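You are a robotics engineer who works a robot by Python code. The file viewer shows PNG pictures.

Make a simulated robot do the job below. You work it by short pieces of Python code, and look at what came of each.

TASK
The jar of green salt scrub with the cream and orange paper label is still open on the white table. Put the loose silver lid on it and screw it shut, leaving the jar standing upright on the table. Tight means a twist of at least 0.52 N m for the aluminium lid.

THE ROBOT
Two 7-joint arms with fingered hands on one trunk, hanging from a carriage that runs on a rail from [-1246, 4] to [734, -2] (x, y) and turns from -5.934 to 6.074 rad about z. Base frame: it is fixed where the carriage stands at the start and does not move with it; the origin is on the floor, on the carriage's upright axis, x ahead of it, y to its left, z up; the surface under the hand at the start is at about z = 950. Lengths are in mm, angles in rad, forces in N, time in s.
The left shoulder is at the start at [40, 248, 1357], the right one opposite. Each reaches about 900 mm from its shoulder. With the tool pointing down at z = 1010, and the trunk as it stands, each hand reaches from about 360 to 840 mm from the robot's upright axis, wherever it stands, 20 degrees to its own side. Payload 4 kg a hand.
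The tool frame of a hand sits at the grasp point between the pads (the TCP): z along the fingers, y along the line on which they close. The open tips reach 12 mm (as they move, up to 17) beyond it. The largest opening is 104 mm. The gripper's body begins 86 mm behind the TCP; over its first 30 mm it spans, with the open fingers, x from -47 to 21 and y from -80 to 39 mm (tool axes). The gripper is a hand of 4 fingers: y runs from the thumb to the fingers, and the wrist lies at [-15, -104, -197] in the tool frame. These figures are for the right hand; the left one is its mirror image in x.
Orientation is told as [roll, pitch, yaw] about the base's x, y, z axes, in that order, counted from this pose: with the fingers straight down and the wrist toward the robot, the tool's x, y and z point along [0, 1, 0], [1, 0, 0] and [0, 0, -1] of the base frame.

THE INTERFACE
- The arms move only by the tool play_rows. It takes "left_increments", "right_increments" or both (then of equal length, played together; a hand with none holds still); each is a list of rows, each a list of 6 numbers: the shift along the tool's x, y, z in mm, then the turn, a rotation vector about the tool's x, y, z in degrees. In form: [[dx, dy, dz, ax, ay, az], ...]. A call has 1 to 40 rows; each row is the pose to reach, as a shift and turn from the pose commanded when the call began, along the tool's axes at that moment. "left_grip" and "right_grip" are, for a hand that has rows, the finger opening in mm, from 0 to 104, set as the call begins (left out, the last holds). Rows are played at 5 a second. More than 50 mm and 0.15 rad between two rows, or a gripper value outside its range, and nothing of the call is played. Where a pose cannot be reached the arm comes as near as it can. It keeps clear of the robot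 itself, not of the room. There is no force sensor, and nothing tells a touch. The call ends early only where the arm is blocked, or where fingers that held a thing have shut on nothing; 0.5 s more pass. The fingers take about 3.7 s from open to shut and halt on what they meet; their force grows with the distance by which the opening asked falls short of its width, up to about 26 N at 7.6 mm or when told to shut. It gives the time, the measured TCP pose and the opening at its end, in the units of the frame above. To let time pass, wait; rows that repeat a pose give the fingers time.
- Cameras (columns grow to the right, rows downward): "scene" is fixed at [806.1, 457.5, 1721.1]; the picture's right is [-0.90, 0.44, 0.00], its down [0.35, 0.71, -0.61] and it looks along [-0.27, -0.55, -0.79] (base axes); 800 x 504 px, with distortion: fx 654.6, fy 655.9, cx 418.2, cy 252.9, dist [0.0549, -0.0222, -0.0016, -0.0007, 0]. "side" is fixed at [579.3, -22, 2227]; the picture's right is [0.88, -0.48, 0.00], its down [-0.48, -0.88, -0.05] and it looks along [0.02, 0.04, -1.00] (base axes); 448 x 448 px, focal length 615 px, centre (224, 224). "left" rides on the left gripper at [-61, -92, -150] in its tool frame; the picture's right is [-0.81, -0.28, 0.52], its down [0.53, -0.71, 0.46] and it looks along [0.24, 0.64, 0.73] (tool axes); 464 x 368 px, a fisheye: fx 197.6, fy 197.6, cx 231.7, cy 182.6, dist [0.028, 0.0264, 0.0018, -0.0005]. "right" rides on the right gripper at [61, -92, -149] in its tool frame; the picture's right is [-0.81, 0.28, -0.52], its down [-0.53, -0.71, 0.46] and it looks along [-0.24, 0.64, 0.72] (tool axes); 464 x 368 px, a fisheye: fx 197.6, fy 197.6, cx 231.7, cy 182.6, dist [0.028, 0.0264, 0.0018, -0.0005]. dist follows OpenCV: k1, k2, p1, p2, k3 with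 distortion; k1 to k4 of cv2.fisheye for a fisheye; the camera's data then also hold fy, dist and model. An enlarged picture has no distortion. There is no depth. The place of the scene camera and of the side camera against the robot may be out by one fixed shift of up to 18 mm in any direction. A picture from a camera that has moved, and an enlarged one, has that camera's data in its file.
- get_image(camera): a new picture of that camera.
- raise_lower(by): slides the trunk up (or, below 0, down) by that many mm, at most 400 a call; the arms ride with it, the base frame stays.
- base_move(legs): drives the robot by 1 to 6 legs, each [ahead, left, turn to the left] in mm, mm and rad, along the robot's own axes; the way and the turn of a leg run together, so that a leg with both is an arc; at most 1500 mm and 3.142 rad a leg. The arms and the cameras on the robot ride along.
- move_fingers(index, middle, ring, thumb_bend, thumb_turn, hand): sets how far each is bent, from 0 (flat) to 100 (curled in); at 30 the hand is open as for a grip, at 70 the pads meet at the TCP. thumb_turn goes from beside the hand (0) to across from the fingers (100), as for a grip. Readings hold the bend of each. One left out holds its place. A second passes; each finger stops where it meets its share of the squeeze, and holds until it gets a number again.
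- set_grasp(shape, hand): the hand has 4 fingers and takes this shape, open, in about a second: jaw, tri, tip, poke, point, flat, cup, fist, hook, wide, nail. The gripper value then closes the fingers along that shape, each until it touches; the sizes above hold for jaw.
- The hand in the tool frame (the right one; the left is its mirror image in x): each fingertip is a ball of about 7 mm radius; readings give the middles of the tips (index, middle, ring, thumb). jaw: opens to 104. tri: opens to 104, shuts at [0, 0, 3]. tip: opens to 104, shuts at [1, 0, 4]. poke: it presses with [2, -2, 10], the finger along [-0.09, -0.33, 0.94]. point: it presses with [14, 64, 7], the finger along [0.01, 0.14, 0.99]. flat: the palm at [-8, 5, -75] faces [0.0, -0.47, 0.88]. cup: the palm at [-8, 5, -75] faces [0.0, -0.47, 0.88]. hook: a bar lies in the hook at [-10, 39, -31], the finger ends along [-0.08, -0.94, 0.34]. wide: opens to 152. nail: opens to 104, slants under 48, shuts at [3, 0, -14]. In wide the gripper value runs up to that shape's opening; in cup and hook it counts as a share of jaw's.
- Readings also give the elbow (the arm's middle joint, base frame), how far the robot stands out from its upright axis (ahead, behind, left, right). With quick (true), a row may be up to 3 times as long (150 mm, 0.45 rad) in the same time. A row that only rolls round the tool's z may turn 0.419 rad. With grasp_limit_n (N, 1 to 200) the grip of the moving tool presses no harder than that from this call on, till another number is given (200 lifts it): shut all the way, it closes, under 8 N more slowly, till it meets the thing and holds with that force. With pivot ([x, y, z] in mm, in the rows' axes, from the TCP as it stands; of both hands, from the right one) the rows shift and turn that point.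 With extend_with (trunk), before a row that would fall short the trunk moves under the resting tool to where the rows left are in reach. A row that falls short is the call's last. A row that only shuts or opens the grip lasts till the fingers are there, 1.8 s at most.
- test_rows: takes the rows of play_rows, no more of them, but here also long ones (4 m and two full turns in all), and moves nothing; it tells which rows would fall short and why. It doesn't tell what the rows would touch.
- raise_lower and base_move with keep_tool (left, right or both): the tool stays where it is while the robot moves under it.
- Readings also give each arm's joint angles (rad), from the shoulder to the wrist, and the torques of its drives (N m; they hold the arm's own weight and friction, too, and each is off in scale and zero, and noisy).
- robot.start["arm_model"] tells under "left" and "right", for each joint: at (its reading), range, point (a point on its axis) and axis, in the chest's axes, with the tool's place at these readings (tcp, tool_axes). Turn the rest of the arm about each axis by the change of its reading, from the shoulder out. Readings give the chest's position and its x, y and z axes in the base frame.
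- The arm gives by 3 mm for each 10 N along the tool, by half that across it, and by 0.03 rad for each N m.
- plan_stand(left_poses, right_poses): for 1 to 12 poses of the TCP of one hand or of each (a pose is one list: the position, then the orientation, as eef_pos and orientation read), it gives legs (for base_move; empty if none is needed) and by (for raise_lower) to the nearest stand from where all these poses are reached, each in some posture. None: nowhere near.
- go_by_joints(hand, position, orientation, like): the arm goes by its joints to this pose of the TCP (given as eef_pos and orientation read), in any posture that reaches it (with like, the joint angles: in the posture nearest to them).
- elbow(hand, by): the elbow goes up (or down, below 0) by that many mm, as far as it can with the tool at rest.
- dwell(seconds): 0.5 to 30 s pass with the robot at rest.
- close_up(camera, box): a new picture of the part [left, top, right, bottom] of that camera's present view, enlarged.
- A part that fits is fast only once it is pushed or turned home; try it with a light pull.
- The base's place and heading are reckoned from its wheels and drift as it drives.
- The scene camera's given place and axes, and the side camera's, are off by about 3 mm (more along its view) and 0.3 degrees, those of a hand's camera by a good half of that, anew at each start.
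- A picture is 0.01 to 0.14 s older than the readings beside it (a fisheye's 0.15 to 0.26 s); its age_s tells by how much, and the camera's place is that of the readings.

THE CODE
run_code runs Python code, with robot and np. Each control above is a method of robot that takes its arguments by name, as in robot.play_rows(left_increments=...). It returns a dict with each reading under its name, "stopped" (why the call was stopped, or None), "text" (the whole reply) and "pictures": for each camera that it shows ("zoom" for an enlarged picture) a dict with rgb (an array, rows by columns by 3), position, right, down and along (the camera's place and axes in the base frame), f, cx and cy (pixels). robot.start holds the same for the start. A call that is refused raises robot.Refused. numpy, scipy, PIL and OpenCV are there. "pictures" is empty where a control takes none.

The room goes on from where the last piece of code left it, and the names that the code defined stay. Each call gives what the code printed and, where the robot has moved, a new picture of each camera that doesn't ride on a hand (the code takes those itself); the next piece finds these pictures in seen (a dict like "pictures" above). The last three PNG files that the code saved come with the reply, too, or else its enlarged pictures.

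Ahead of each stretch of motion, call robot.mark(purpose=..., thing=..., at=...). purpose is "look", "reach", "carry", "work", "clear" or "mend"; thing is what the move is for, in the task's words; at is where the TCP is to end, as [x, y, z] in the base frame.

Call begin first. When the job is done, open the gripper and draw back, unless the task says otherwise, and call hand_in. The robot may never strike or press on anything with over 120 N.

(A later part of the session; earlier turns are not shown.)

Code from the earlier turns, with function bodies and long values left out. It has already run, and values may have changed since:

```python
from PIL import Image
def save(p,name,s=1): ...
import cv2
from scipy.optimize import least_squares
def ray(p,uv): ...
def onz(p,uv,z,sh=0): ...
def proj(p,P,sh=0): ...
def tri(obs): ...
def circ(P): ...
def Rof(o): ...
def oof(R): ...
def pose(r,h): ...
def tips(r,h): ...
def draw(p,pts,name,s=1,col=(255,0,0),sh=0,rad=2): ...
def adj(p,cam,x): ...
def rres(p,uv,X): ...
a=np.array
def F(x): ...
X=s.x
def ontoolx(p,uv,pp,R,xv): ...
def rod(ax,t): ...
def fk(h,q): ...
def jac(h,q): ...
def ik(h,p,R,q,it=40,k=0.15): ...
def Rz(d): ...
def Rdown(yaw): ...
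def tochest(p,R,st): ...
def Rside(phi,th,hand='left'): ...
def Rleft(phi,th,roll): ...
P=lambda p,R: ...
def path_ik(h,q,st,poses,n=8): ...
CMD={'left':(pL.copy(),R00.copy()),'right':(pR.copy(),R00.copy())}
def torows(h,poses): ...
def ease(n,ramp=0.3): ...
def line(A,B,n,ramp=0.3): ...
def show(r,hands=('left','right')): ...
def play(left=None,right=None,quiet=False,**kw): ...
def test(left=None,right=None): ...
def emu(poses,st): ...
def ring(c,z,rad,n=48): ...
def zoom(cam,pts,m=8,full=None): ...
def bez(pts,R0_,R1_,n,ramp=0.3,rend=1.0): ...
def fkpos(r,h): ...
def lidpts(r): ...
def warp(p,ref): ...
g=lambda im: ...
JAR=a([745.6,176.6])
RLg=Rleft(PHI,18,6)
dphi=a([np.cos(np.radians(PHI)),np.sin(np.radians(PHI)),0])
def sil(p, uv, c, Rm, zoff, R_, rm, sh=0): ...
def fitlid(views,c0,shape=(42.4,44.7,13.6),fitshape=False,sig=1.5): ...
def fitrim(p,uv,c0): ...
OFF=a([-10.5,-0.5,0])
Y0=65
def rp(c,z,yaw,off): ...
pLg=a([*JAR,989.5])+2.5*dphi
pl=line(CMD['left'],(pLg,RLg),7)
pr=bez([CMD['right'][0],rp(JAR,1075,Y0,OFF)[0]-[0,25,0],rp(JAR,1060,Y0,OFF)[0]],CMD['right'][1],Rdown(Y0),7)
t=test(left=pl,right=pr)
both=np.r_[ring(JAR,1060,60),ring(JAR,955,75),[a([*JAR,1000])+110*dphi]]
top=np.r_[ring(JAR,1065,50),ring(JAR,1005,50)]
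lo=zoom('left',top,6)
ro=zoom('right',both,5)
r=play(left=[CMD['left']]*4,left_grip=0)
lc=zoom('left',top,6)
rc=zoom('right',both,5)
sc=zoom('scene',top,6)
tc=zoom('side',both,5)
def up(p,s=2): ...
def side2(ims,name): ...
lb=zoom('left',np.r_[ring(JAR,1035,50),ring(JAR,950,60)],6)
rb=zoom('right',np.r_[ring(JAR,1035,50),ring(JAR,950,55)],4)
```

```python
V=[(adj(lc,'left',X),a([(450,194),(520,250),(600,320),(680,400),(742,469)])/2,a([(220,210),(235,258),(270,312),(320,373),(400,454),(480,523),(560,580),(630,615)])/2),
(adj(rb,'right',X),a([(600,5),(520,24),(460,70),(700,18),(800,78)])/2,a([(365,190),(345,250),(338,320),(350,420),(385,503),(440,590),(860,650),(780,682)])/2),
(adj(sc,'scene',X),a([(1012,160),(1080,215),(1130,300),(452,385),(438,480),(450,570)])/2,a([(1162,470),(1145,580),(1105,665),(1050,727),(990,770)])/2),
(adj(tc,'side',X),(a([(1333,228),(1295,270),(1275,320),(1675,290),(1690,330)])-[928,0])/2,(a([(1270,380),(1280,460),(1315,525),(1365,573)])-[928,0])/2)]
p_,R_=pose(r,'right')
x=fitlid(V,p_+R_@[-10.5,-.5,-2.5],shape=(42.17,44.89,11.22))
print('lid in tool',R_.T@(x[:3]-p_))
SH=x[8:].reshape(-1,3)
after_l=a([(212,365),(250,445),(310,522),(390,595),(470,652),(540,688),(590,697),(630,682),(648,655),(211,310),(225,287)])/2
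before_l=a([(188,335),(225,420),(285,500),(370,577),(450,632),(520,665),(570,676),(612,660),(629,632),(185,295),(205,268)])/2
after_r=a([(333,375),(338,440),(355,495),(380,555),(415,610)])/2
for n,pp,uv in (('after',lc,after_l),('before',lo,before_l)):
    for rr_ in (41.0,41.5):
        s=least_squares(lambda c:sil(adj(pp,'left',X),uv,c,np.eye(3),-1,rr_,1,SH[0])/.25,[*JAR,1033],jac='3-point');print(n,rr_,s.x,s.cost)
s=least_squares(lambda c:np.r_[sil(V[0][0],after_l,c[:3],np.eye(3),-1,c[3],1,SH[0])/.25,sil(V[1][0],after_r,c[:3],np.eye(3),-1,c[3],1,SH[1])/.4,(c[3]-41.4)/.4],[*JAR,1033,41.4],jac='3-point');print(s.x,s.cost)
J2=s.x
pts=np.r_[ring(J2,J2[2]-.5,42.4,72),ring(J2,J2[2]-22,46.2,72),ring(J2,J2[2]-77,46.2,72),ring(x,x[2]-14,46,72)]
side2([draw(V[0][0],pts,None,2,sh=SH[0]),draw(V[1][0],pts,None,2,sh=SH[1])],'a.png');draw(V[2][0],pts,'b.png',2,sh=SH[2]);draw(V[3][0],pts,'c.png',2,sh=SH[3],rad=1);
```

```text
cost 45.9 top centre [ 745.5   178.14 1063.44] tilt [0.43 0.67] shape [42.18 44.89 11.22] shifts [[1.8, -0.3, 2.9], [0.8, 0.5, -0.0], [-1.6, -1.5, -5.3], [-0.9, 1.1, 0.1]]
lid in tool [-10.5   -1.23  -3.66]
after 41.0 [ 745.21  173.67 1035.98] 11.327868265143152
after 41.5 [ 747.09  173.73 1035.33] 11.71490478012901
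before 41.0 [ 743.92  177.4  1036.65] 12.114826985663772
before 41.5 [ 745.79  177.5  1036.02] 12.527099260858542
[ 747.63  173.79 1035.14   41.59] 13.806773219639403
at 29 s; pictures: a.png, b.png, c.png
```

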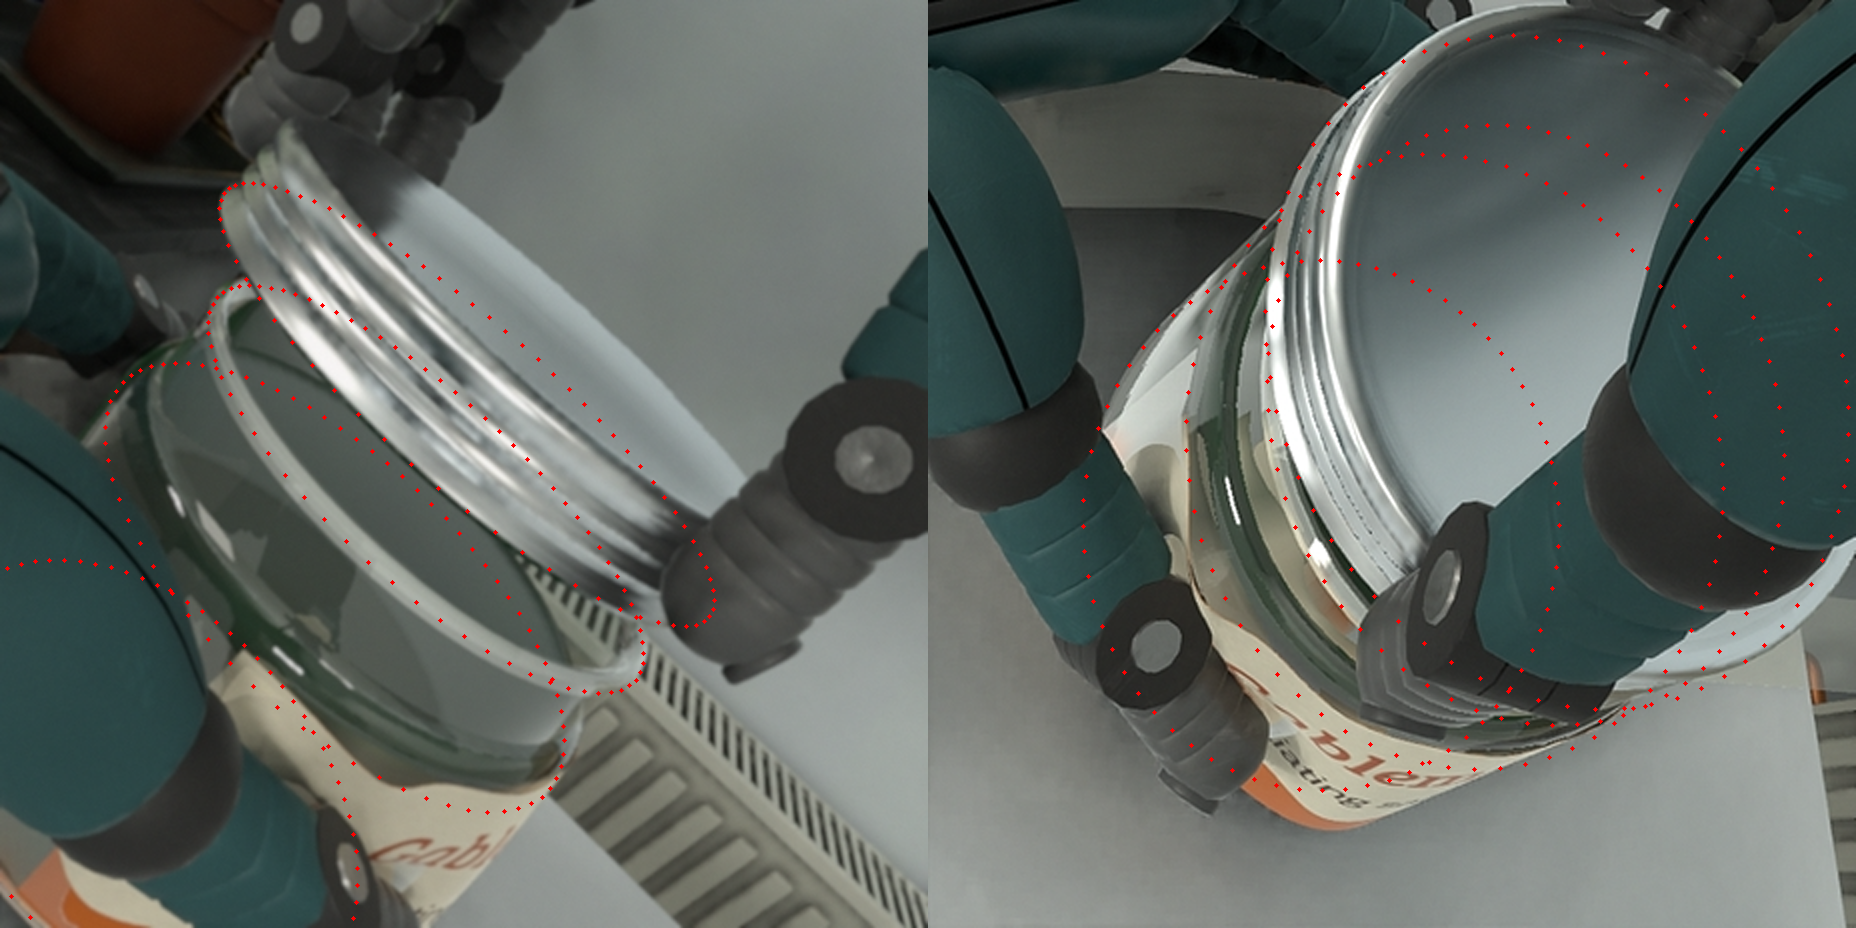

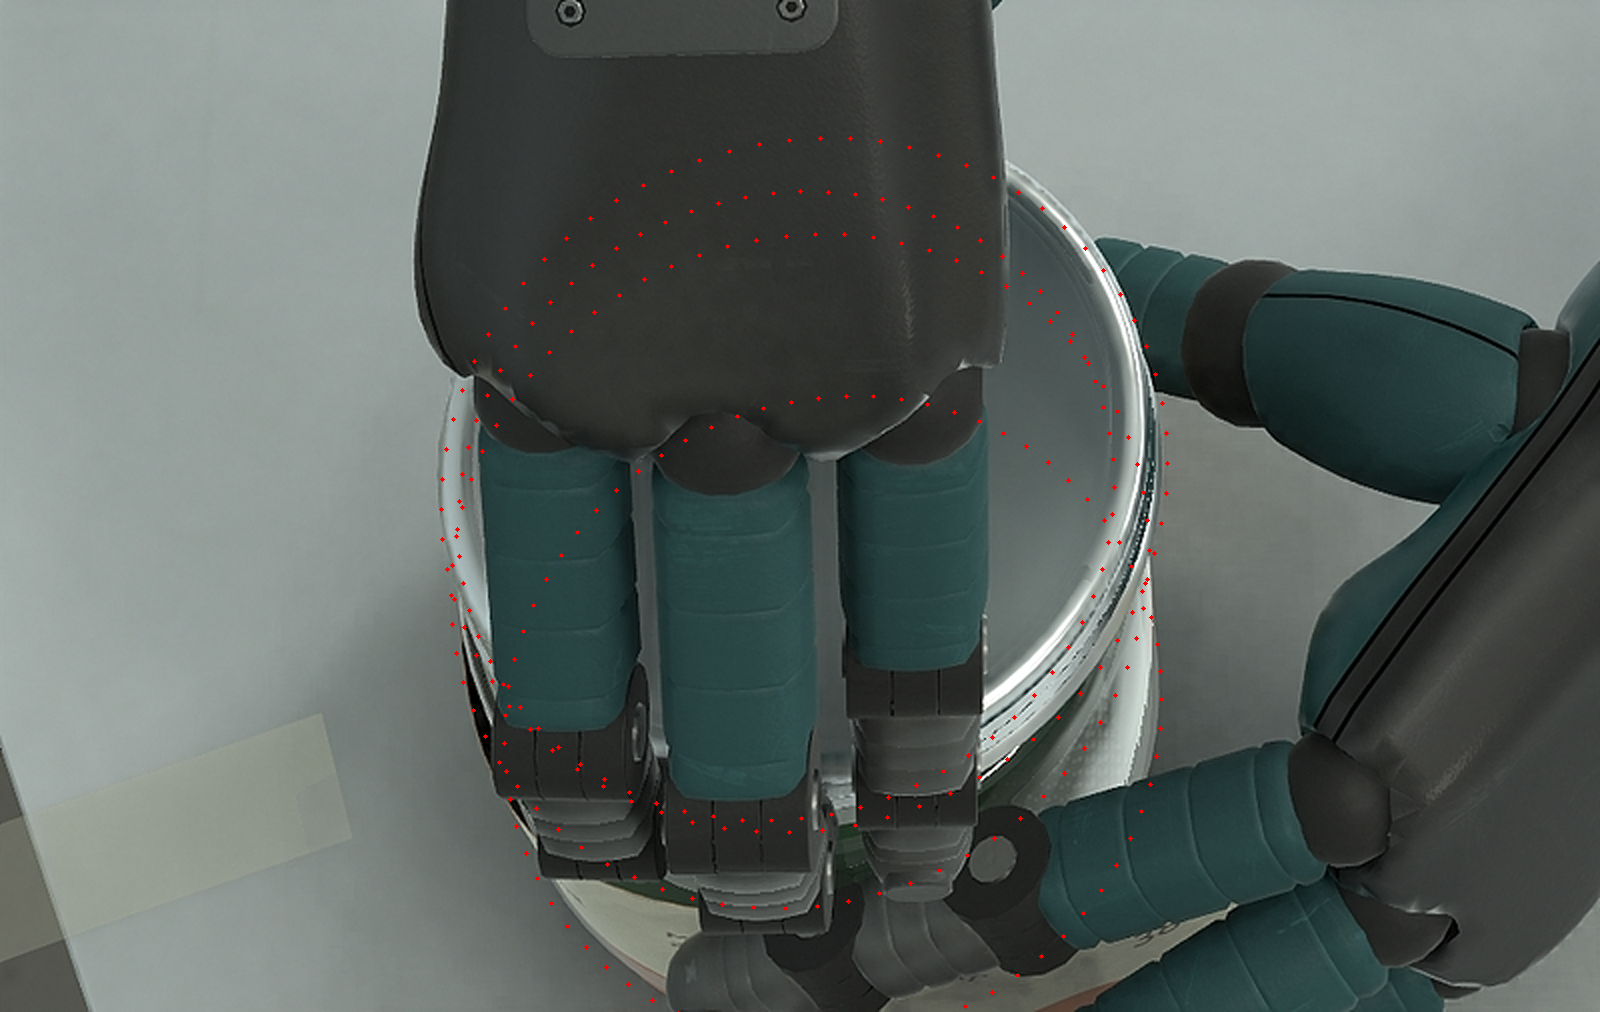

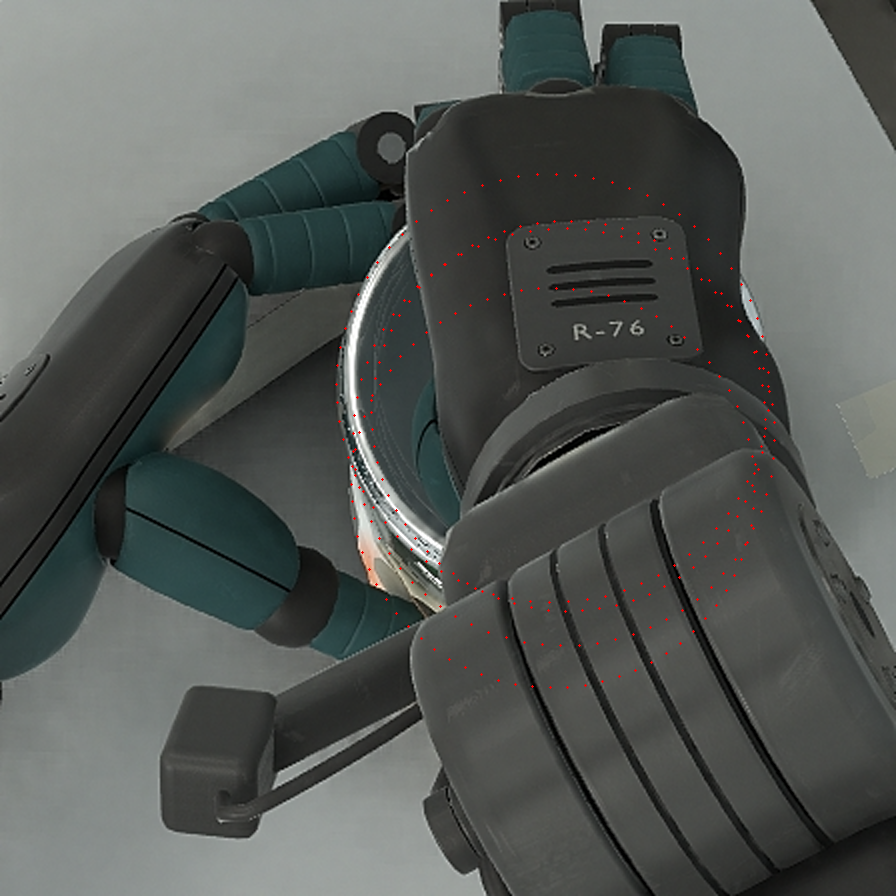

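```python
tgt=CMD['right'][0]+a([1.9,-4.4,-11])
robot.mark(purpose='carry',thing='silver lid',at=[float(v) for v in tgt-[0,0,12]])
r=play(right=line(CMD['right'],(tgt,Rdown(Y0)),2))
top=np.r_[ring(JAR,1055,52),ring(JAR,1008,52)]
lc2=zoom('left',top,4);rc2=zoom('right',top,4);sc2=zoom('scene',top,4)
pts=np.r_[ring(J2,J2[2]-.5,42.4,48),ring(J2,x[2]-11-14,46,48)]
side2([draw(adj(lc2,'left',X),pts,None,2,sh=SH[0]),draw(adj(rc2,'right',X),pts,None,2,sh=SH[1])],'a.png');draw(adj(sc2,'scene',X),pts,'b.png',2,sh=SH[2]);
```

```text
t 29.9 stopped None chest [218.2, -1.3, 1354.7]
right [ 739.3  178.  1046.5] rpy [ 0.11 -0.17 65.03] err [ 1.1   0.91 -2.5 ] rot err(mrad) [3.56 0.55 0.54] w 89.6 bend [36.0, 37.0, 39.0, 36.0, 98.0]
   tips [[5.8, 49.0, 4.7], [-9.5, 48.8, 4.1], [-27.8, 46.5, 0.4], [-0.1, -49.5, 3.6]] elbow [666.0, -273.4, 1242.2]
   q [1.077, 0.747, -1.283, 1.861, -2.203, 1.019, -2.674] tau [14.74, 0.53, 10.96, 2.76, -0.09, -0.4, -0.14]
at 30 s; pictures: scene, side, a.png, b.png
```

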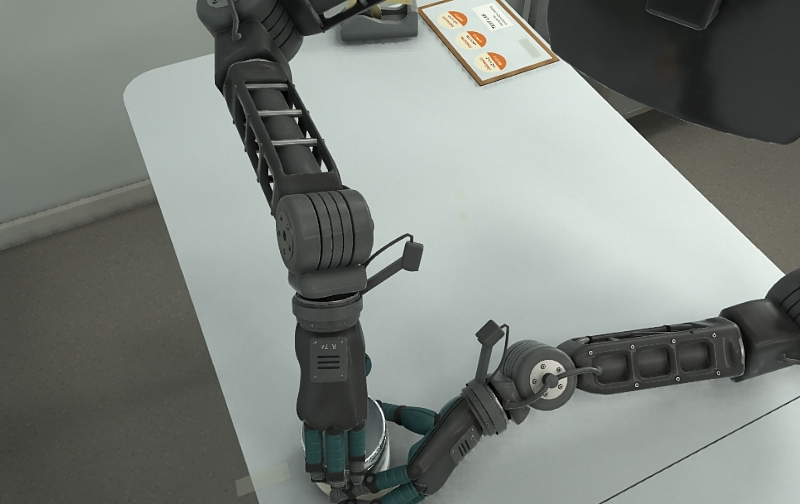

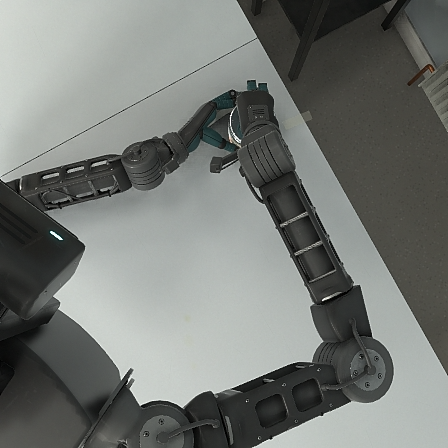

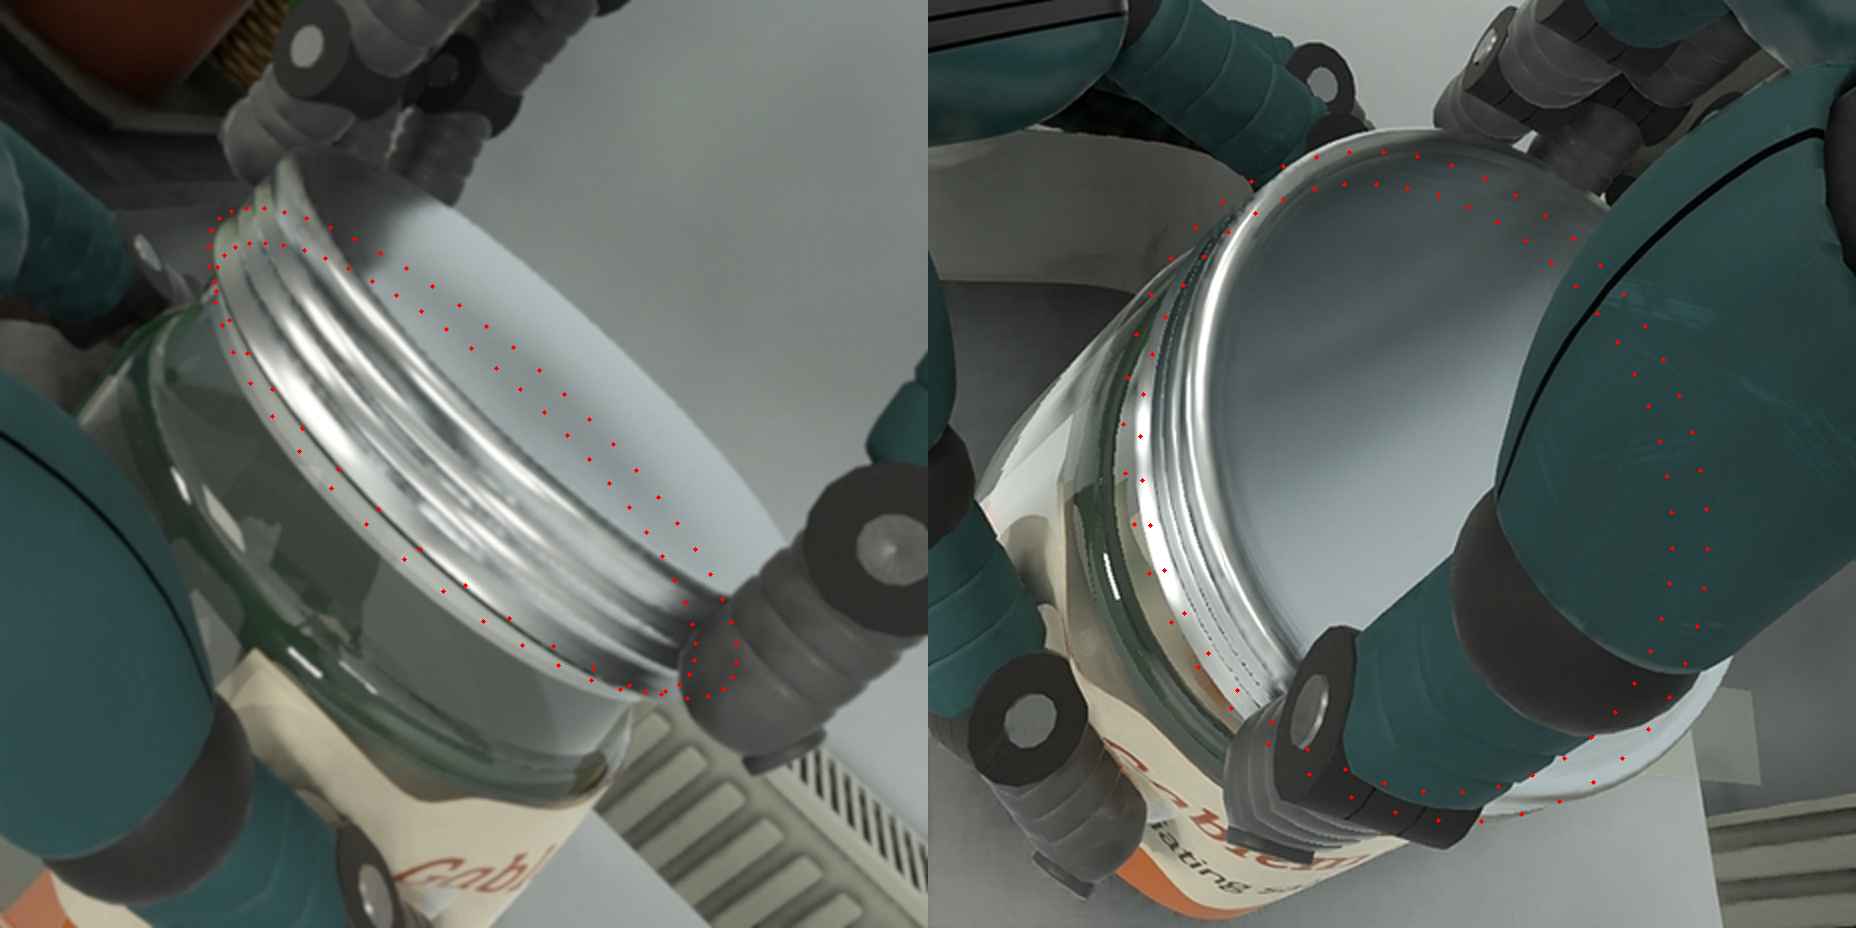

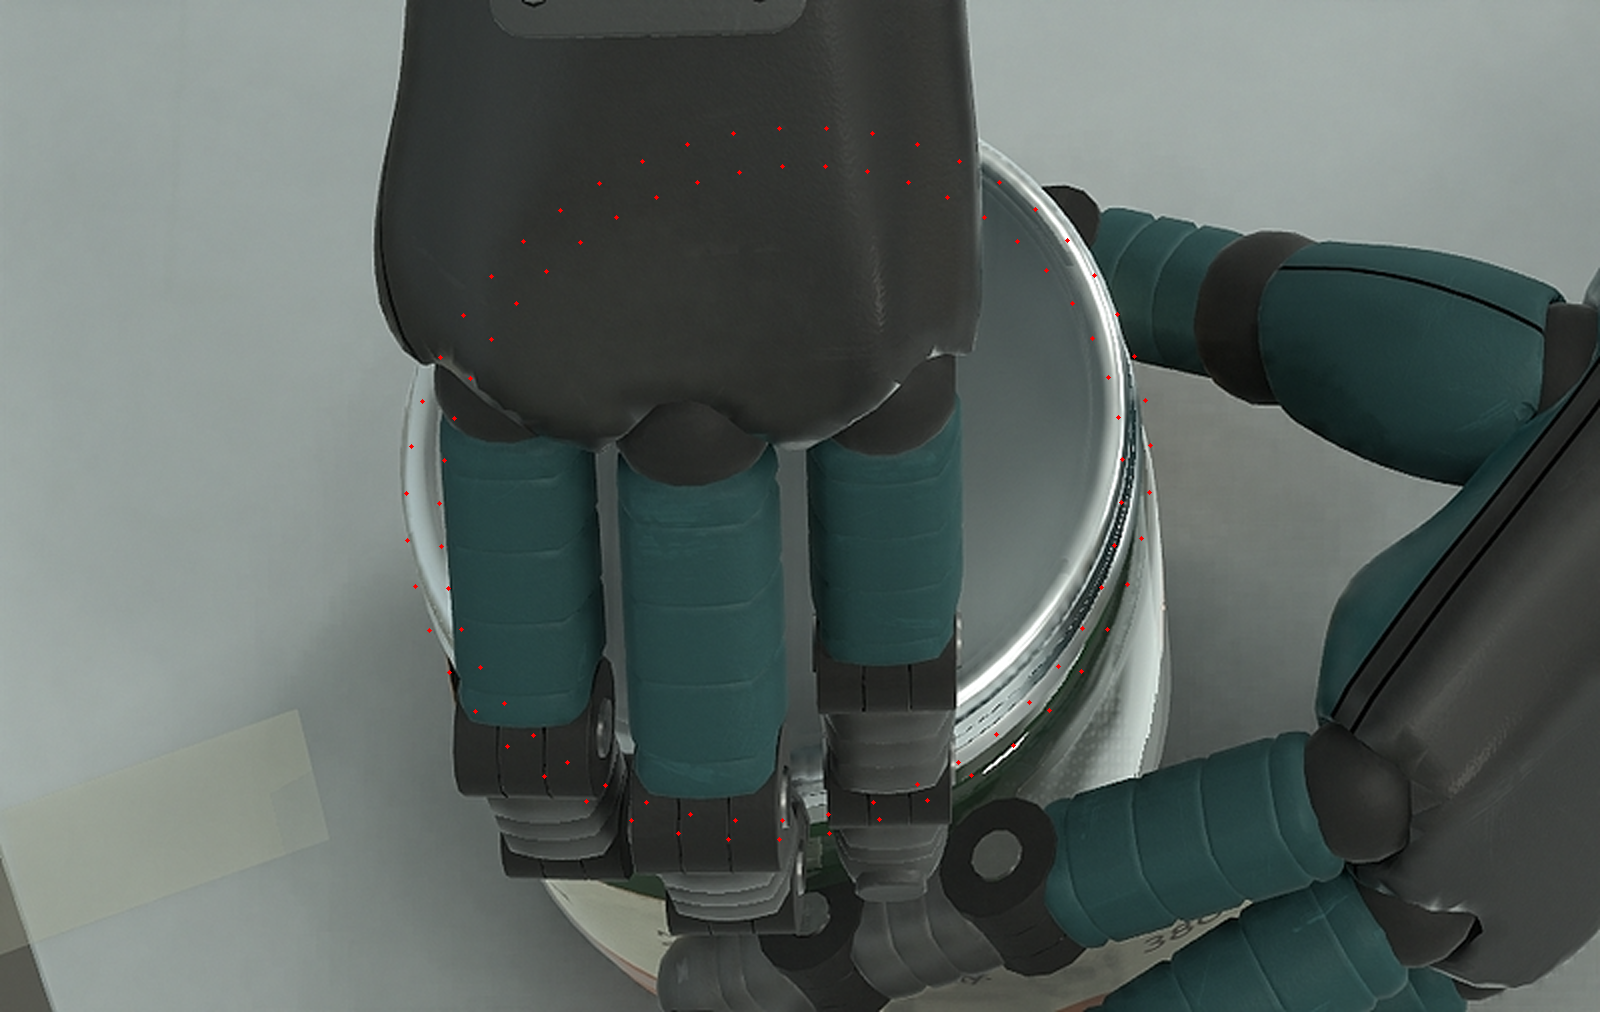

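```python
def wrench(r,r0,h):
    J,_,_,_=jac(h,a(r[h+'_joint angles']));dt=a(r[h+'_joint torques'])-a(r0[h+'_joint torques'])
    w=1/a([.4,.4,.25,.2,.06,.06,.025]);B=a(r['chest axes']).T
    f=np.linalg.lstsq(J.T*w[:,None],dt*w,rcond=None)[0];return np.r_[B@f[:3],B@f[3:]]
rabove=r
p0=CMD['right'][0]+a([-0.5,0.8,0])
r=play(right=[(p0-[0,0,dz],Rdown(Y0)) for dz in (2,5,8,10,11.5)]);show(r,['left'])
print('hand pushes with',wrench(r,rabove,'right'))
lc3=zoom('left',top,4);rc3=zoom('right',top,4);sc3=zoom('scene',top,4)
def ov(p,q): return np.dstack([g(warp(p,q)),g(warp(q,q)),g(warp(q,q))])
pts=ring(J2,x[2]-22.5-14,46,48)
side2([draw(adj(lc3,'left',X),pts,None,2,sh=SH[0]),up(ov(rc2,rc3))],'a.png');draw(adj(sc3,'scene',X),pts,'b.png',2,sh=SH[2]);
```

```text
t 31.3 stopped None chest [218.2, -1.4, 1354.8]
right [ 736.7  179.5 1038.4] rpy [ 0.11 -0.34 64.97] err [-1.    1.61  0.9 ] rot err(mrad) [ 6.28 -0.72 -0.46] w 90.3 bend [36.0, 38.0, 40.0, 36.0, 99.0]
   tips [[5.2, 48.3, 7.0], [-10.0, 47.7, 5.0], [-27.1, 47.7, 0.8], [-0.5, -51.0, 2.1]] elbow [663.4, -273.0, 1237.9]
   q [1.063, 0.74, -1.292, 1.848, -2.222, 1.002, -2.67] tau [14.23, 0.99, 10.11, 2.2, -0.3, -0.47, -0.18]
t 31.3 stopped None chest [218.2, -1.4, 1354.8]
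left [741.1 177.9 989.7] rpy [-71.85  -5.44  54.03] err [-2.43 -0.1   0.2 ] rot err(mrad) [-3.11  3.51 -1.82] w 93.3 bend [33.0, 37.0, 39.0, 34.0, 98.0]
   tips [[-6.0, 54.1, 4.0], [10.3, 49.8, 3.8], [27.3, 48.5, 0.4], [0.1, -51.9, 3.7]] elbow [181.4, 290.0, 1038.2]
   q [0.117, 0.15, -0.738, 1.648, -0.712, -0.414, 2.224] tau [9.83, -4.58, 1.38, 7.77, -0.32, 0.67, -0.09]
hand pushes with [ 0.57 -0.1  -2.64  0.37 -0.18 -0.01]
at 31 s; pictures: scene, side, a.png, b.png
```

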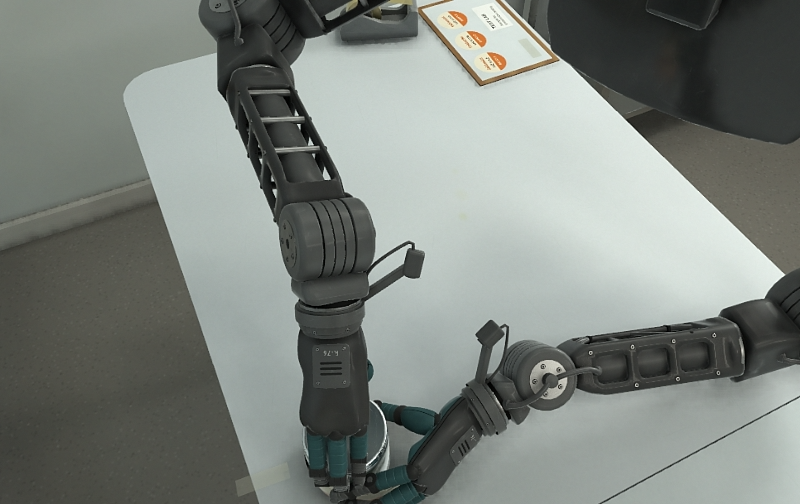

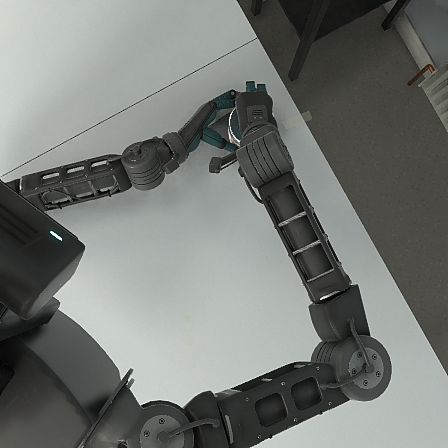

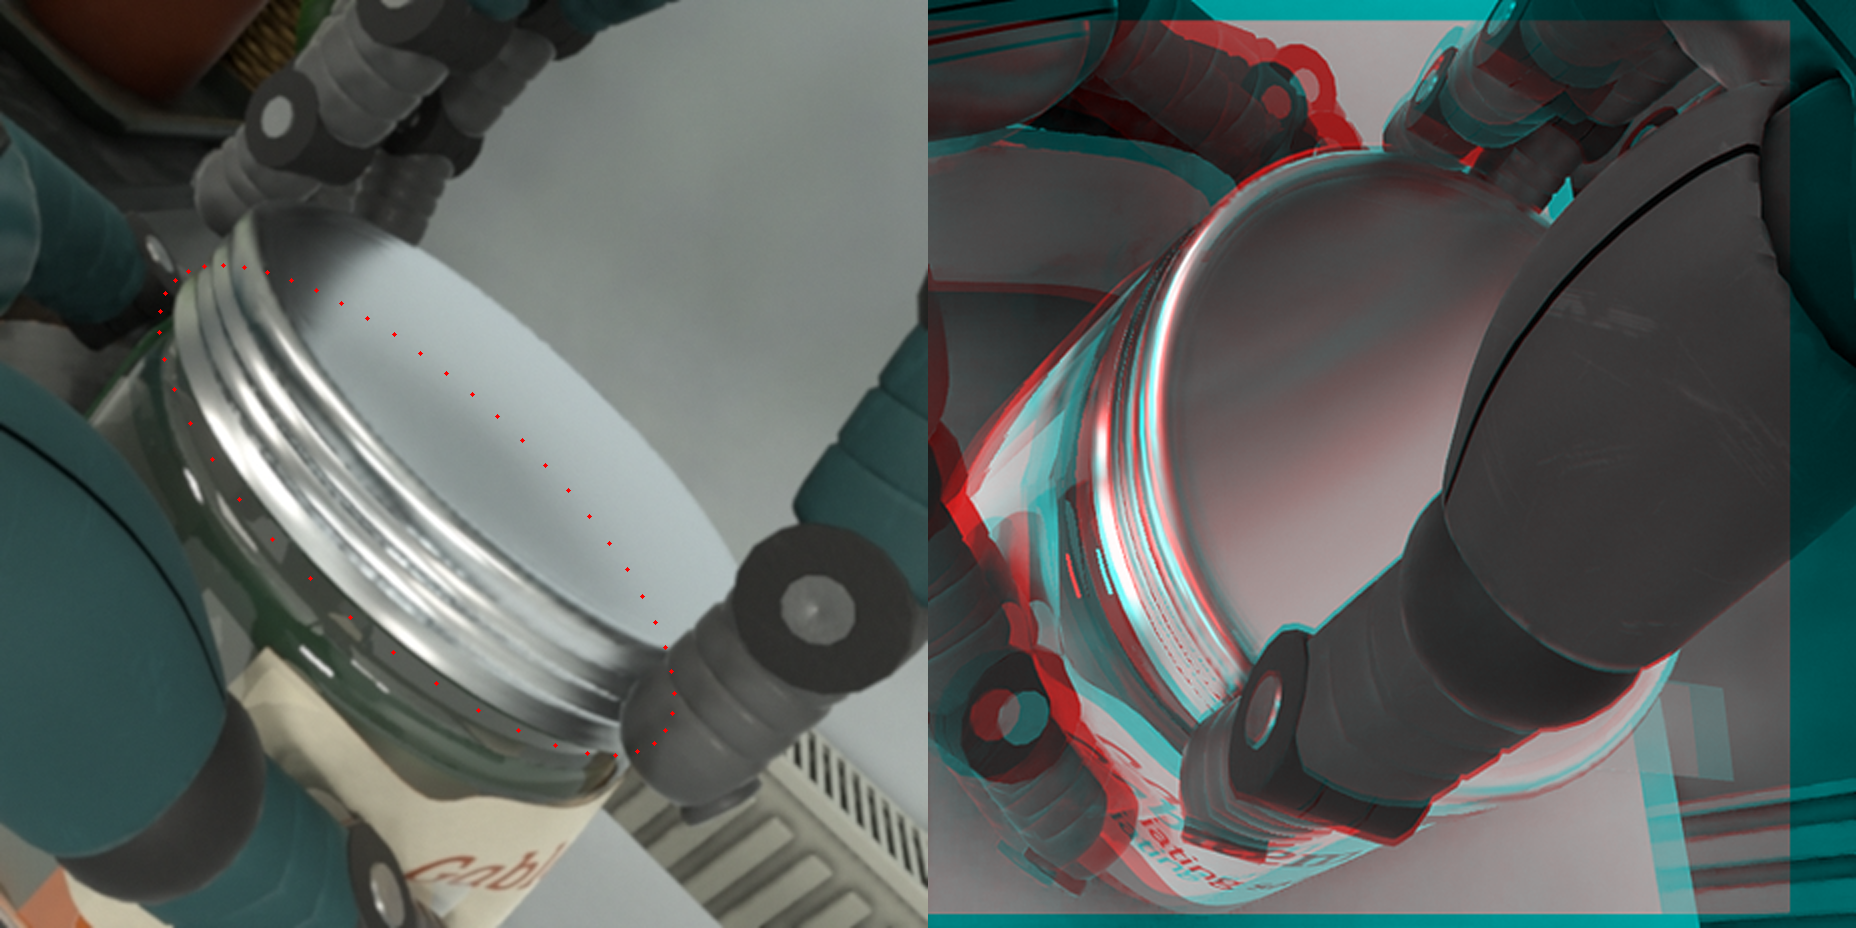

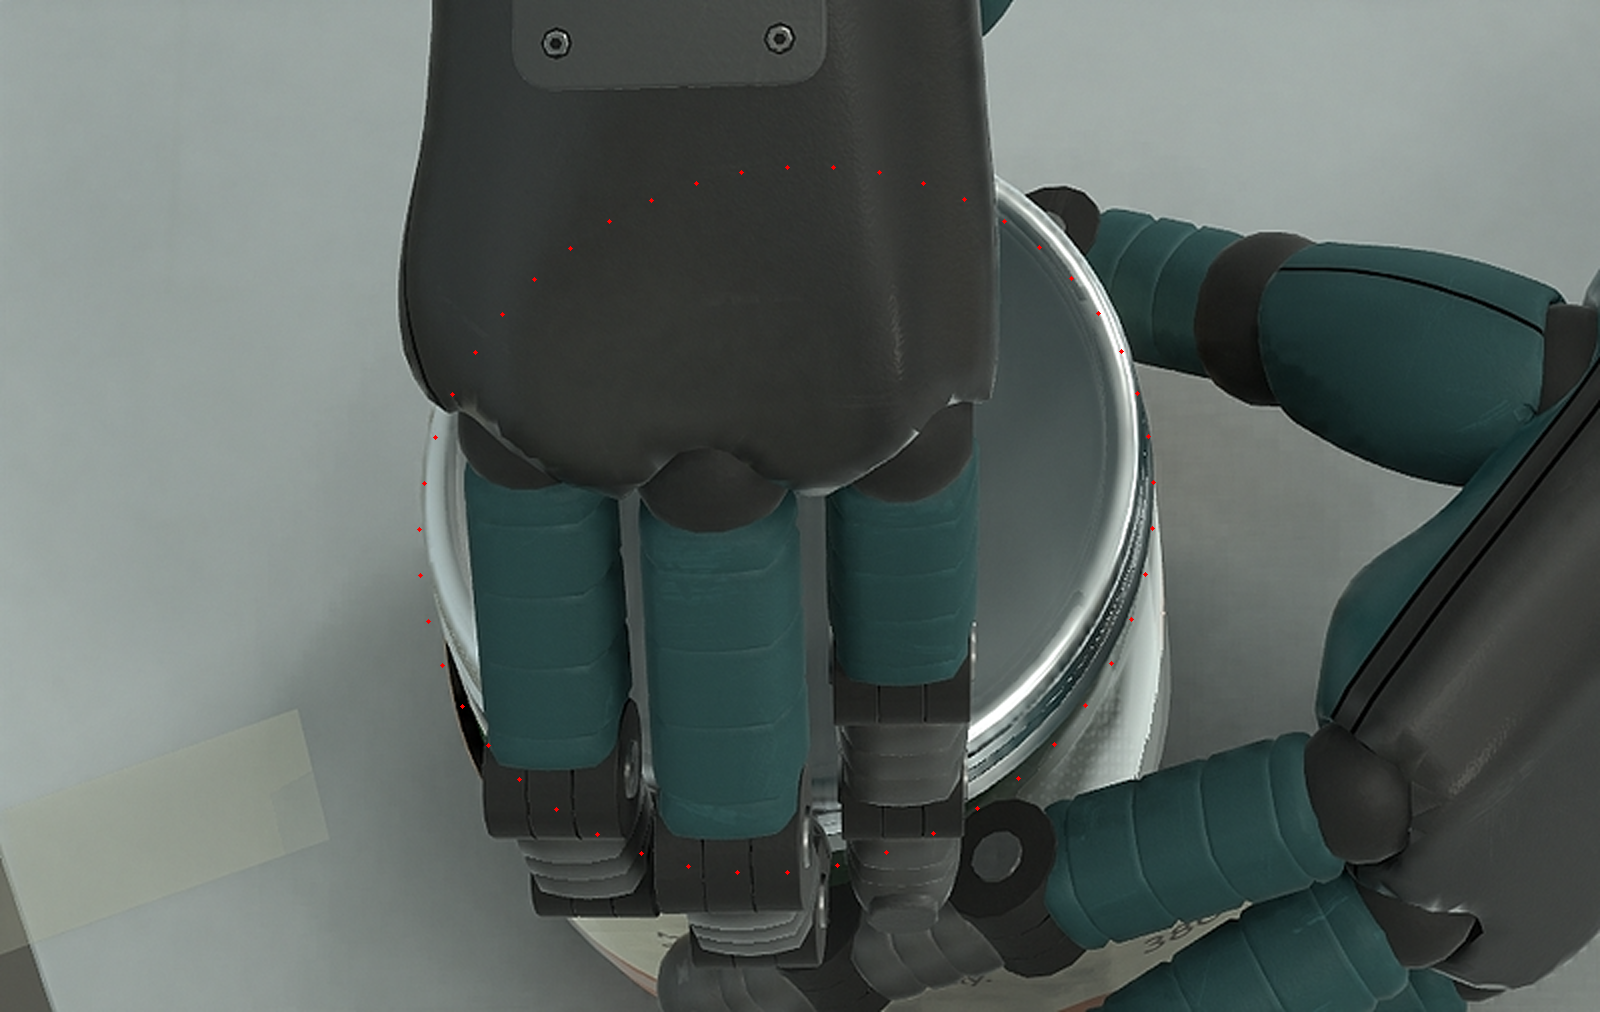

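```python
rseat=r
def shifted(p,cam,sh):
    q=adj(p,cam,X);q['position']=q['position']+sh;return q
def lfix(p):
    q=dict(p)
    for k in ('position','right','down','along'): q[k]=lc[k]
    return shifted(q,'left',SH[0])
V3=[(lfix(lc3),a([(420,247),(500,303),(580,375),(660,460),(730,555),(350,212)])/2,a([(173,320),(185,375),(225,455),(290,537),(360,605),(440,672),(520,720),(590,746)])/2),
(shifted(sc3,'scene',SH[2]),a([(1000,175),(1070,240),(1120,325),(432,412),(420,500),(435,600)])/2,a([(1155,500),(1135,600),(1090,685),(1030,752),(975,795)])/2)]
x3=fitlid(V3,[*J2[:2],1043],shape=(42.17,44.89,11.22),sig=.4)
p_,R_=pose(r,'right');print(R_.T@(x3[:3]-p_), CMD['right'][0], Rdown(Y0).T@(x3[:3]-CMD['right'][0]))
OFF=a([-10.5,-1.8,0]);C0=(CMD['right'][0]+Rdown(Y0)@OFF);print(C0)
t=test(right=[rp(C0,1037-2*u,Y0-150*u,OFF) for u in ease(16)])
# highest parts of the left hand near the jar
TC=shifted(tc,'side',SH[3]);RC=shifted(rc,'right',SH[1]);SC=shifted(sc,'scene',SH[2])
for n,o in [('iMCP',[(TC,a([222,250])/2),(SC,a([1340,797])/2)]),('iPIPpin',[(RC,a([501,122])/2),(SC,a([992,859])/2)]),('tMCP',[(TC,a([298,592])/2),(SC,a([1240,343])/2),(RC,a([203,432])/2)]),('tbase',[(TC,a([205,540])/2),(SC,a([1400,385])/2),(RC,a([145,295])/2)])]:
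    P_,e=tri(o);d=P_[:2]-J2[:2];print(n,P_,e,'r',np.linalg.norm(d).round(1),'az',np.degrees(np.arctan2(d[1],d[0])).round())
```

```text
cost 7.8 top centre [ 746.54  173.68 1043.11] tilt [ 0.37 -0.23] shape [42.17 44.89 11.22] shifts [[0.2, -0.8, 0.1], [-0.2, 0.8, -0.1]]
[-11.37  -1.08  -4.74] [ 737.7   177.89 1037.5 ] [-9.8  -0.08 -5.61]
[ 746.45  171.82 1037.5 ]
every row is in reach
right fingertips at the last pose, as now bent (base frame): [[766.0, 124.0, 1028.0], [751.0, 123.0, 1030.0], [734.0, 123.0, 1033.0], [752.0, 223.0, 1032.0]]
iMCP [ 700.29  241.27 1034.63] [0.4, 0.4] r 82.4 az 125.0
iPIPpin [ 737.67  233.05 1036.52] [6.4, 6.4] r 60.1 az 100.0
tMCP [ 680.46  171.61 1009.17] [1.0, 1.5, 1.2] r 67.2 az -178.0
tbase [ 666.22  191.24 1022.37] [1.3, 1.1, 2.3] r 83.3 az 168.0
at 31 s; pictures: scene, side
```

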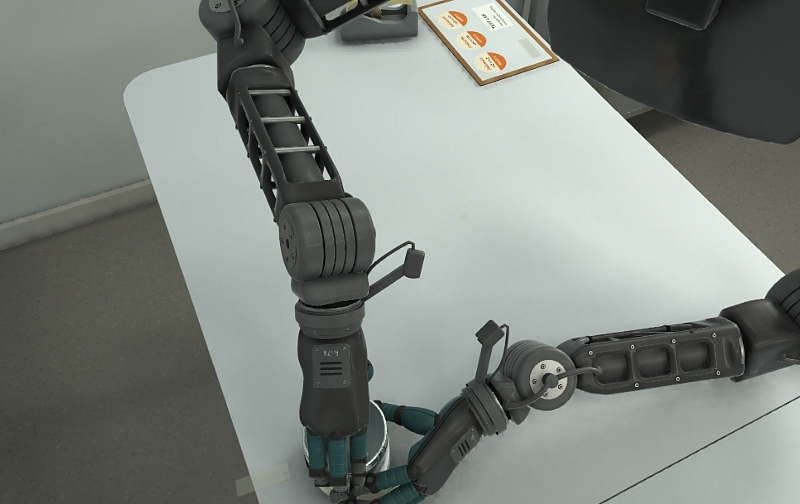

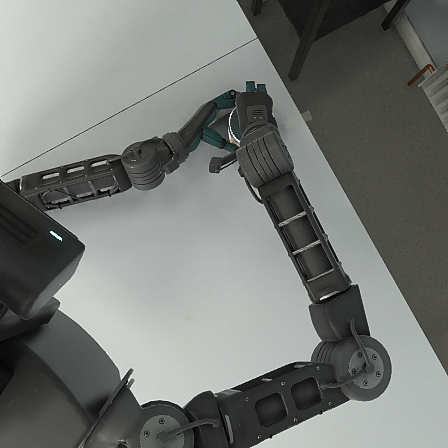

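```python
P_,e=tri([(lfix(lc),a([145,290])/2),(SC,a([992,859])/2)]);d=P_[:2]-J2[:2];print('left index knuckle',P_,e,np.linalg.norm(d),np.degrees(np.arctan2(d[1],d[0])))
OFF=a([-10.6,-1.5,0]);C0=(CMD['right'][0]+Rdown(Y0)@OFF)
def stroke(y0,y1,z0,z1,n,off,ramp=0.2): return [rp(C0,z0+(z1-z0)*u,y0+(y1-y0)*u,off) for u in ease(n,ramp)]
path=stroke(Y0,-50,1037.3,1035.2,11,OFF)
robot.mark(purpose='work',thing='silver lid',at=[float(v) for v in path[-1][0]])
r=play(right=path,grasp_limit_n=10);show(r,['left']);rs1=r
print('left pushes with',wrench(r,rseat,'left'))
lc4=zoom('left',top,4);rc4=zoom('right',top,4);sc4=zoom('scene',top,12)
side2([up(lc4),up(ov(lc3,lc4))],'a.png');save(sc4,'b.png',2);save(rc4,'c.png',2)
```

```text
left index knuckle [ 741.8   226.26 1025.25] [0.6, 0.6] 52.790041562300715 96.33356714784227
Traceback (most recent call last):
  File "code34", line 6, in <module>
    r=play(right=path,grasp_limit_n=10);show(r,['left']);rs1=r
  File "code9", line 20, in play
    r=robot.play_rows(**kw)
Refused: row 3 steps farther than a row can; nothing moved
at 31 s; pictures: scene, side
```

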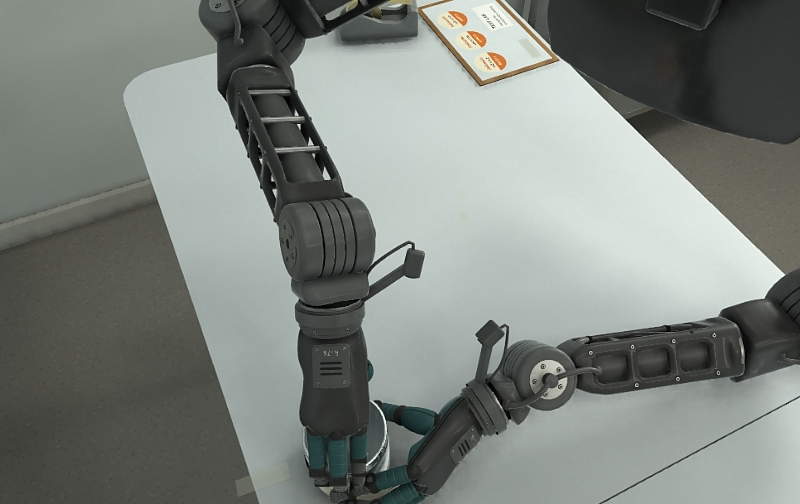

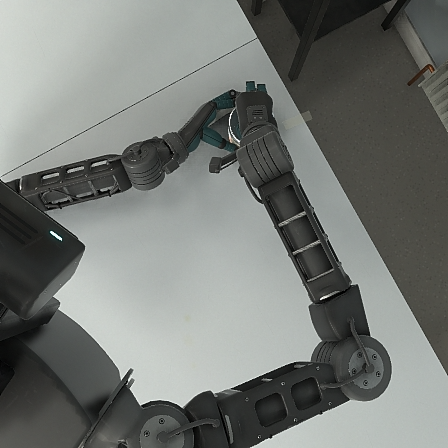

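```python
K=a([741.8,226.3,1025.2]);kb=K+a([[i,j,k] for i in (-20,20) for j in (-20,20) for k in (-15,15)])
kl=zoom('left',kb,2);kr=zoom('right',kb,2);ks=zoom('scene',kb,4)
side2([up(kl),up(kr)],'a.png');save(ks,'b.png',1.5)
```

```text
at 31 s; pictures: a.png, b.png
```

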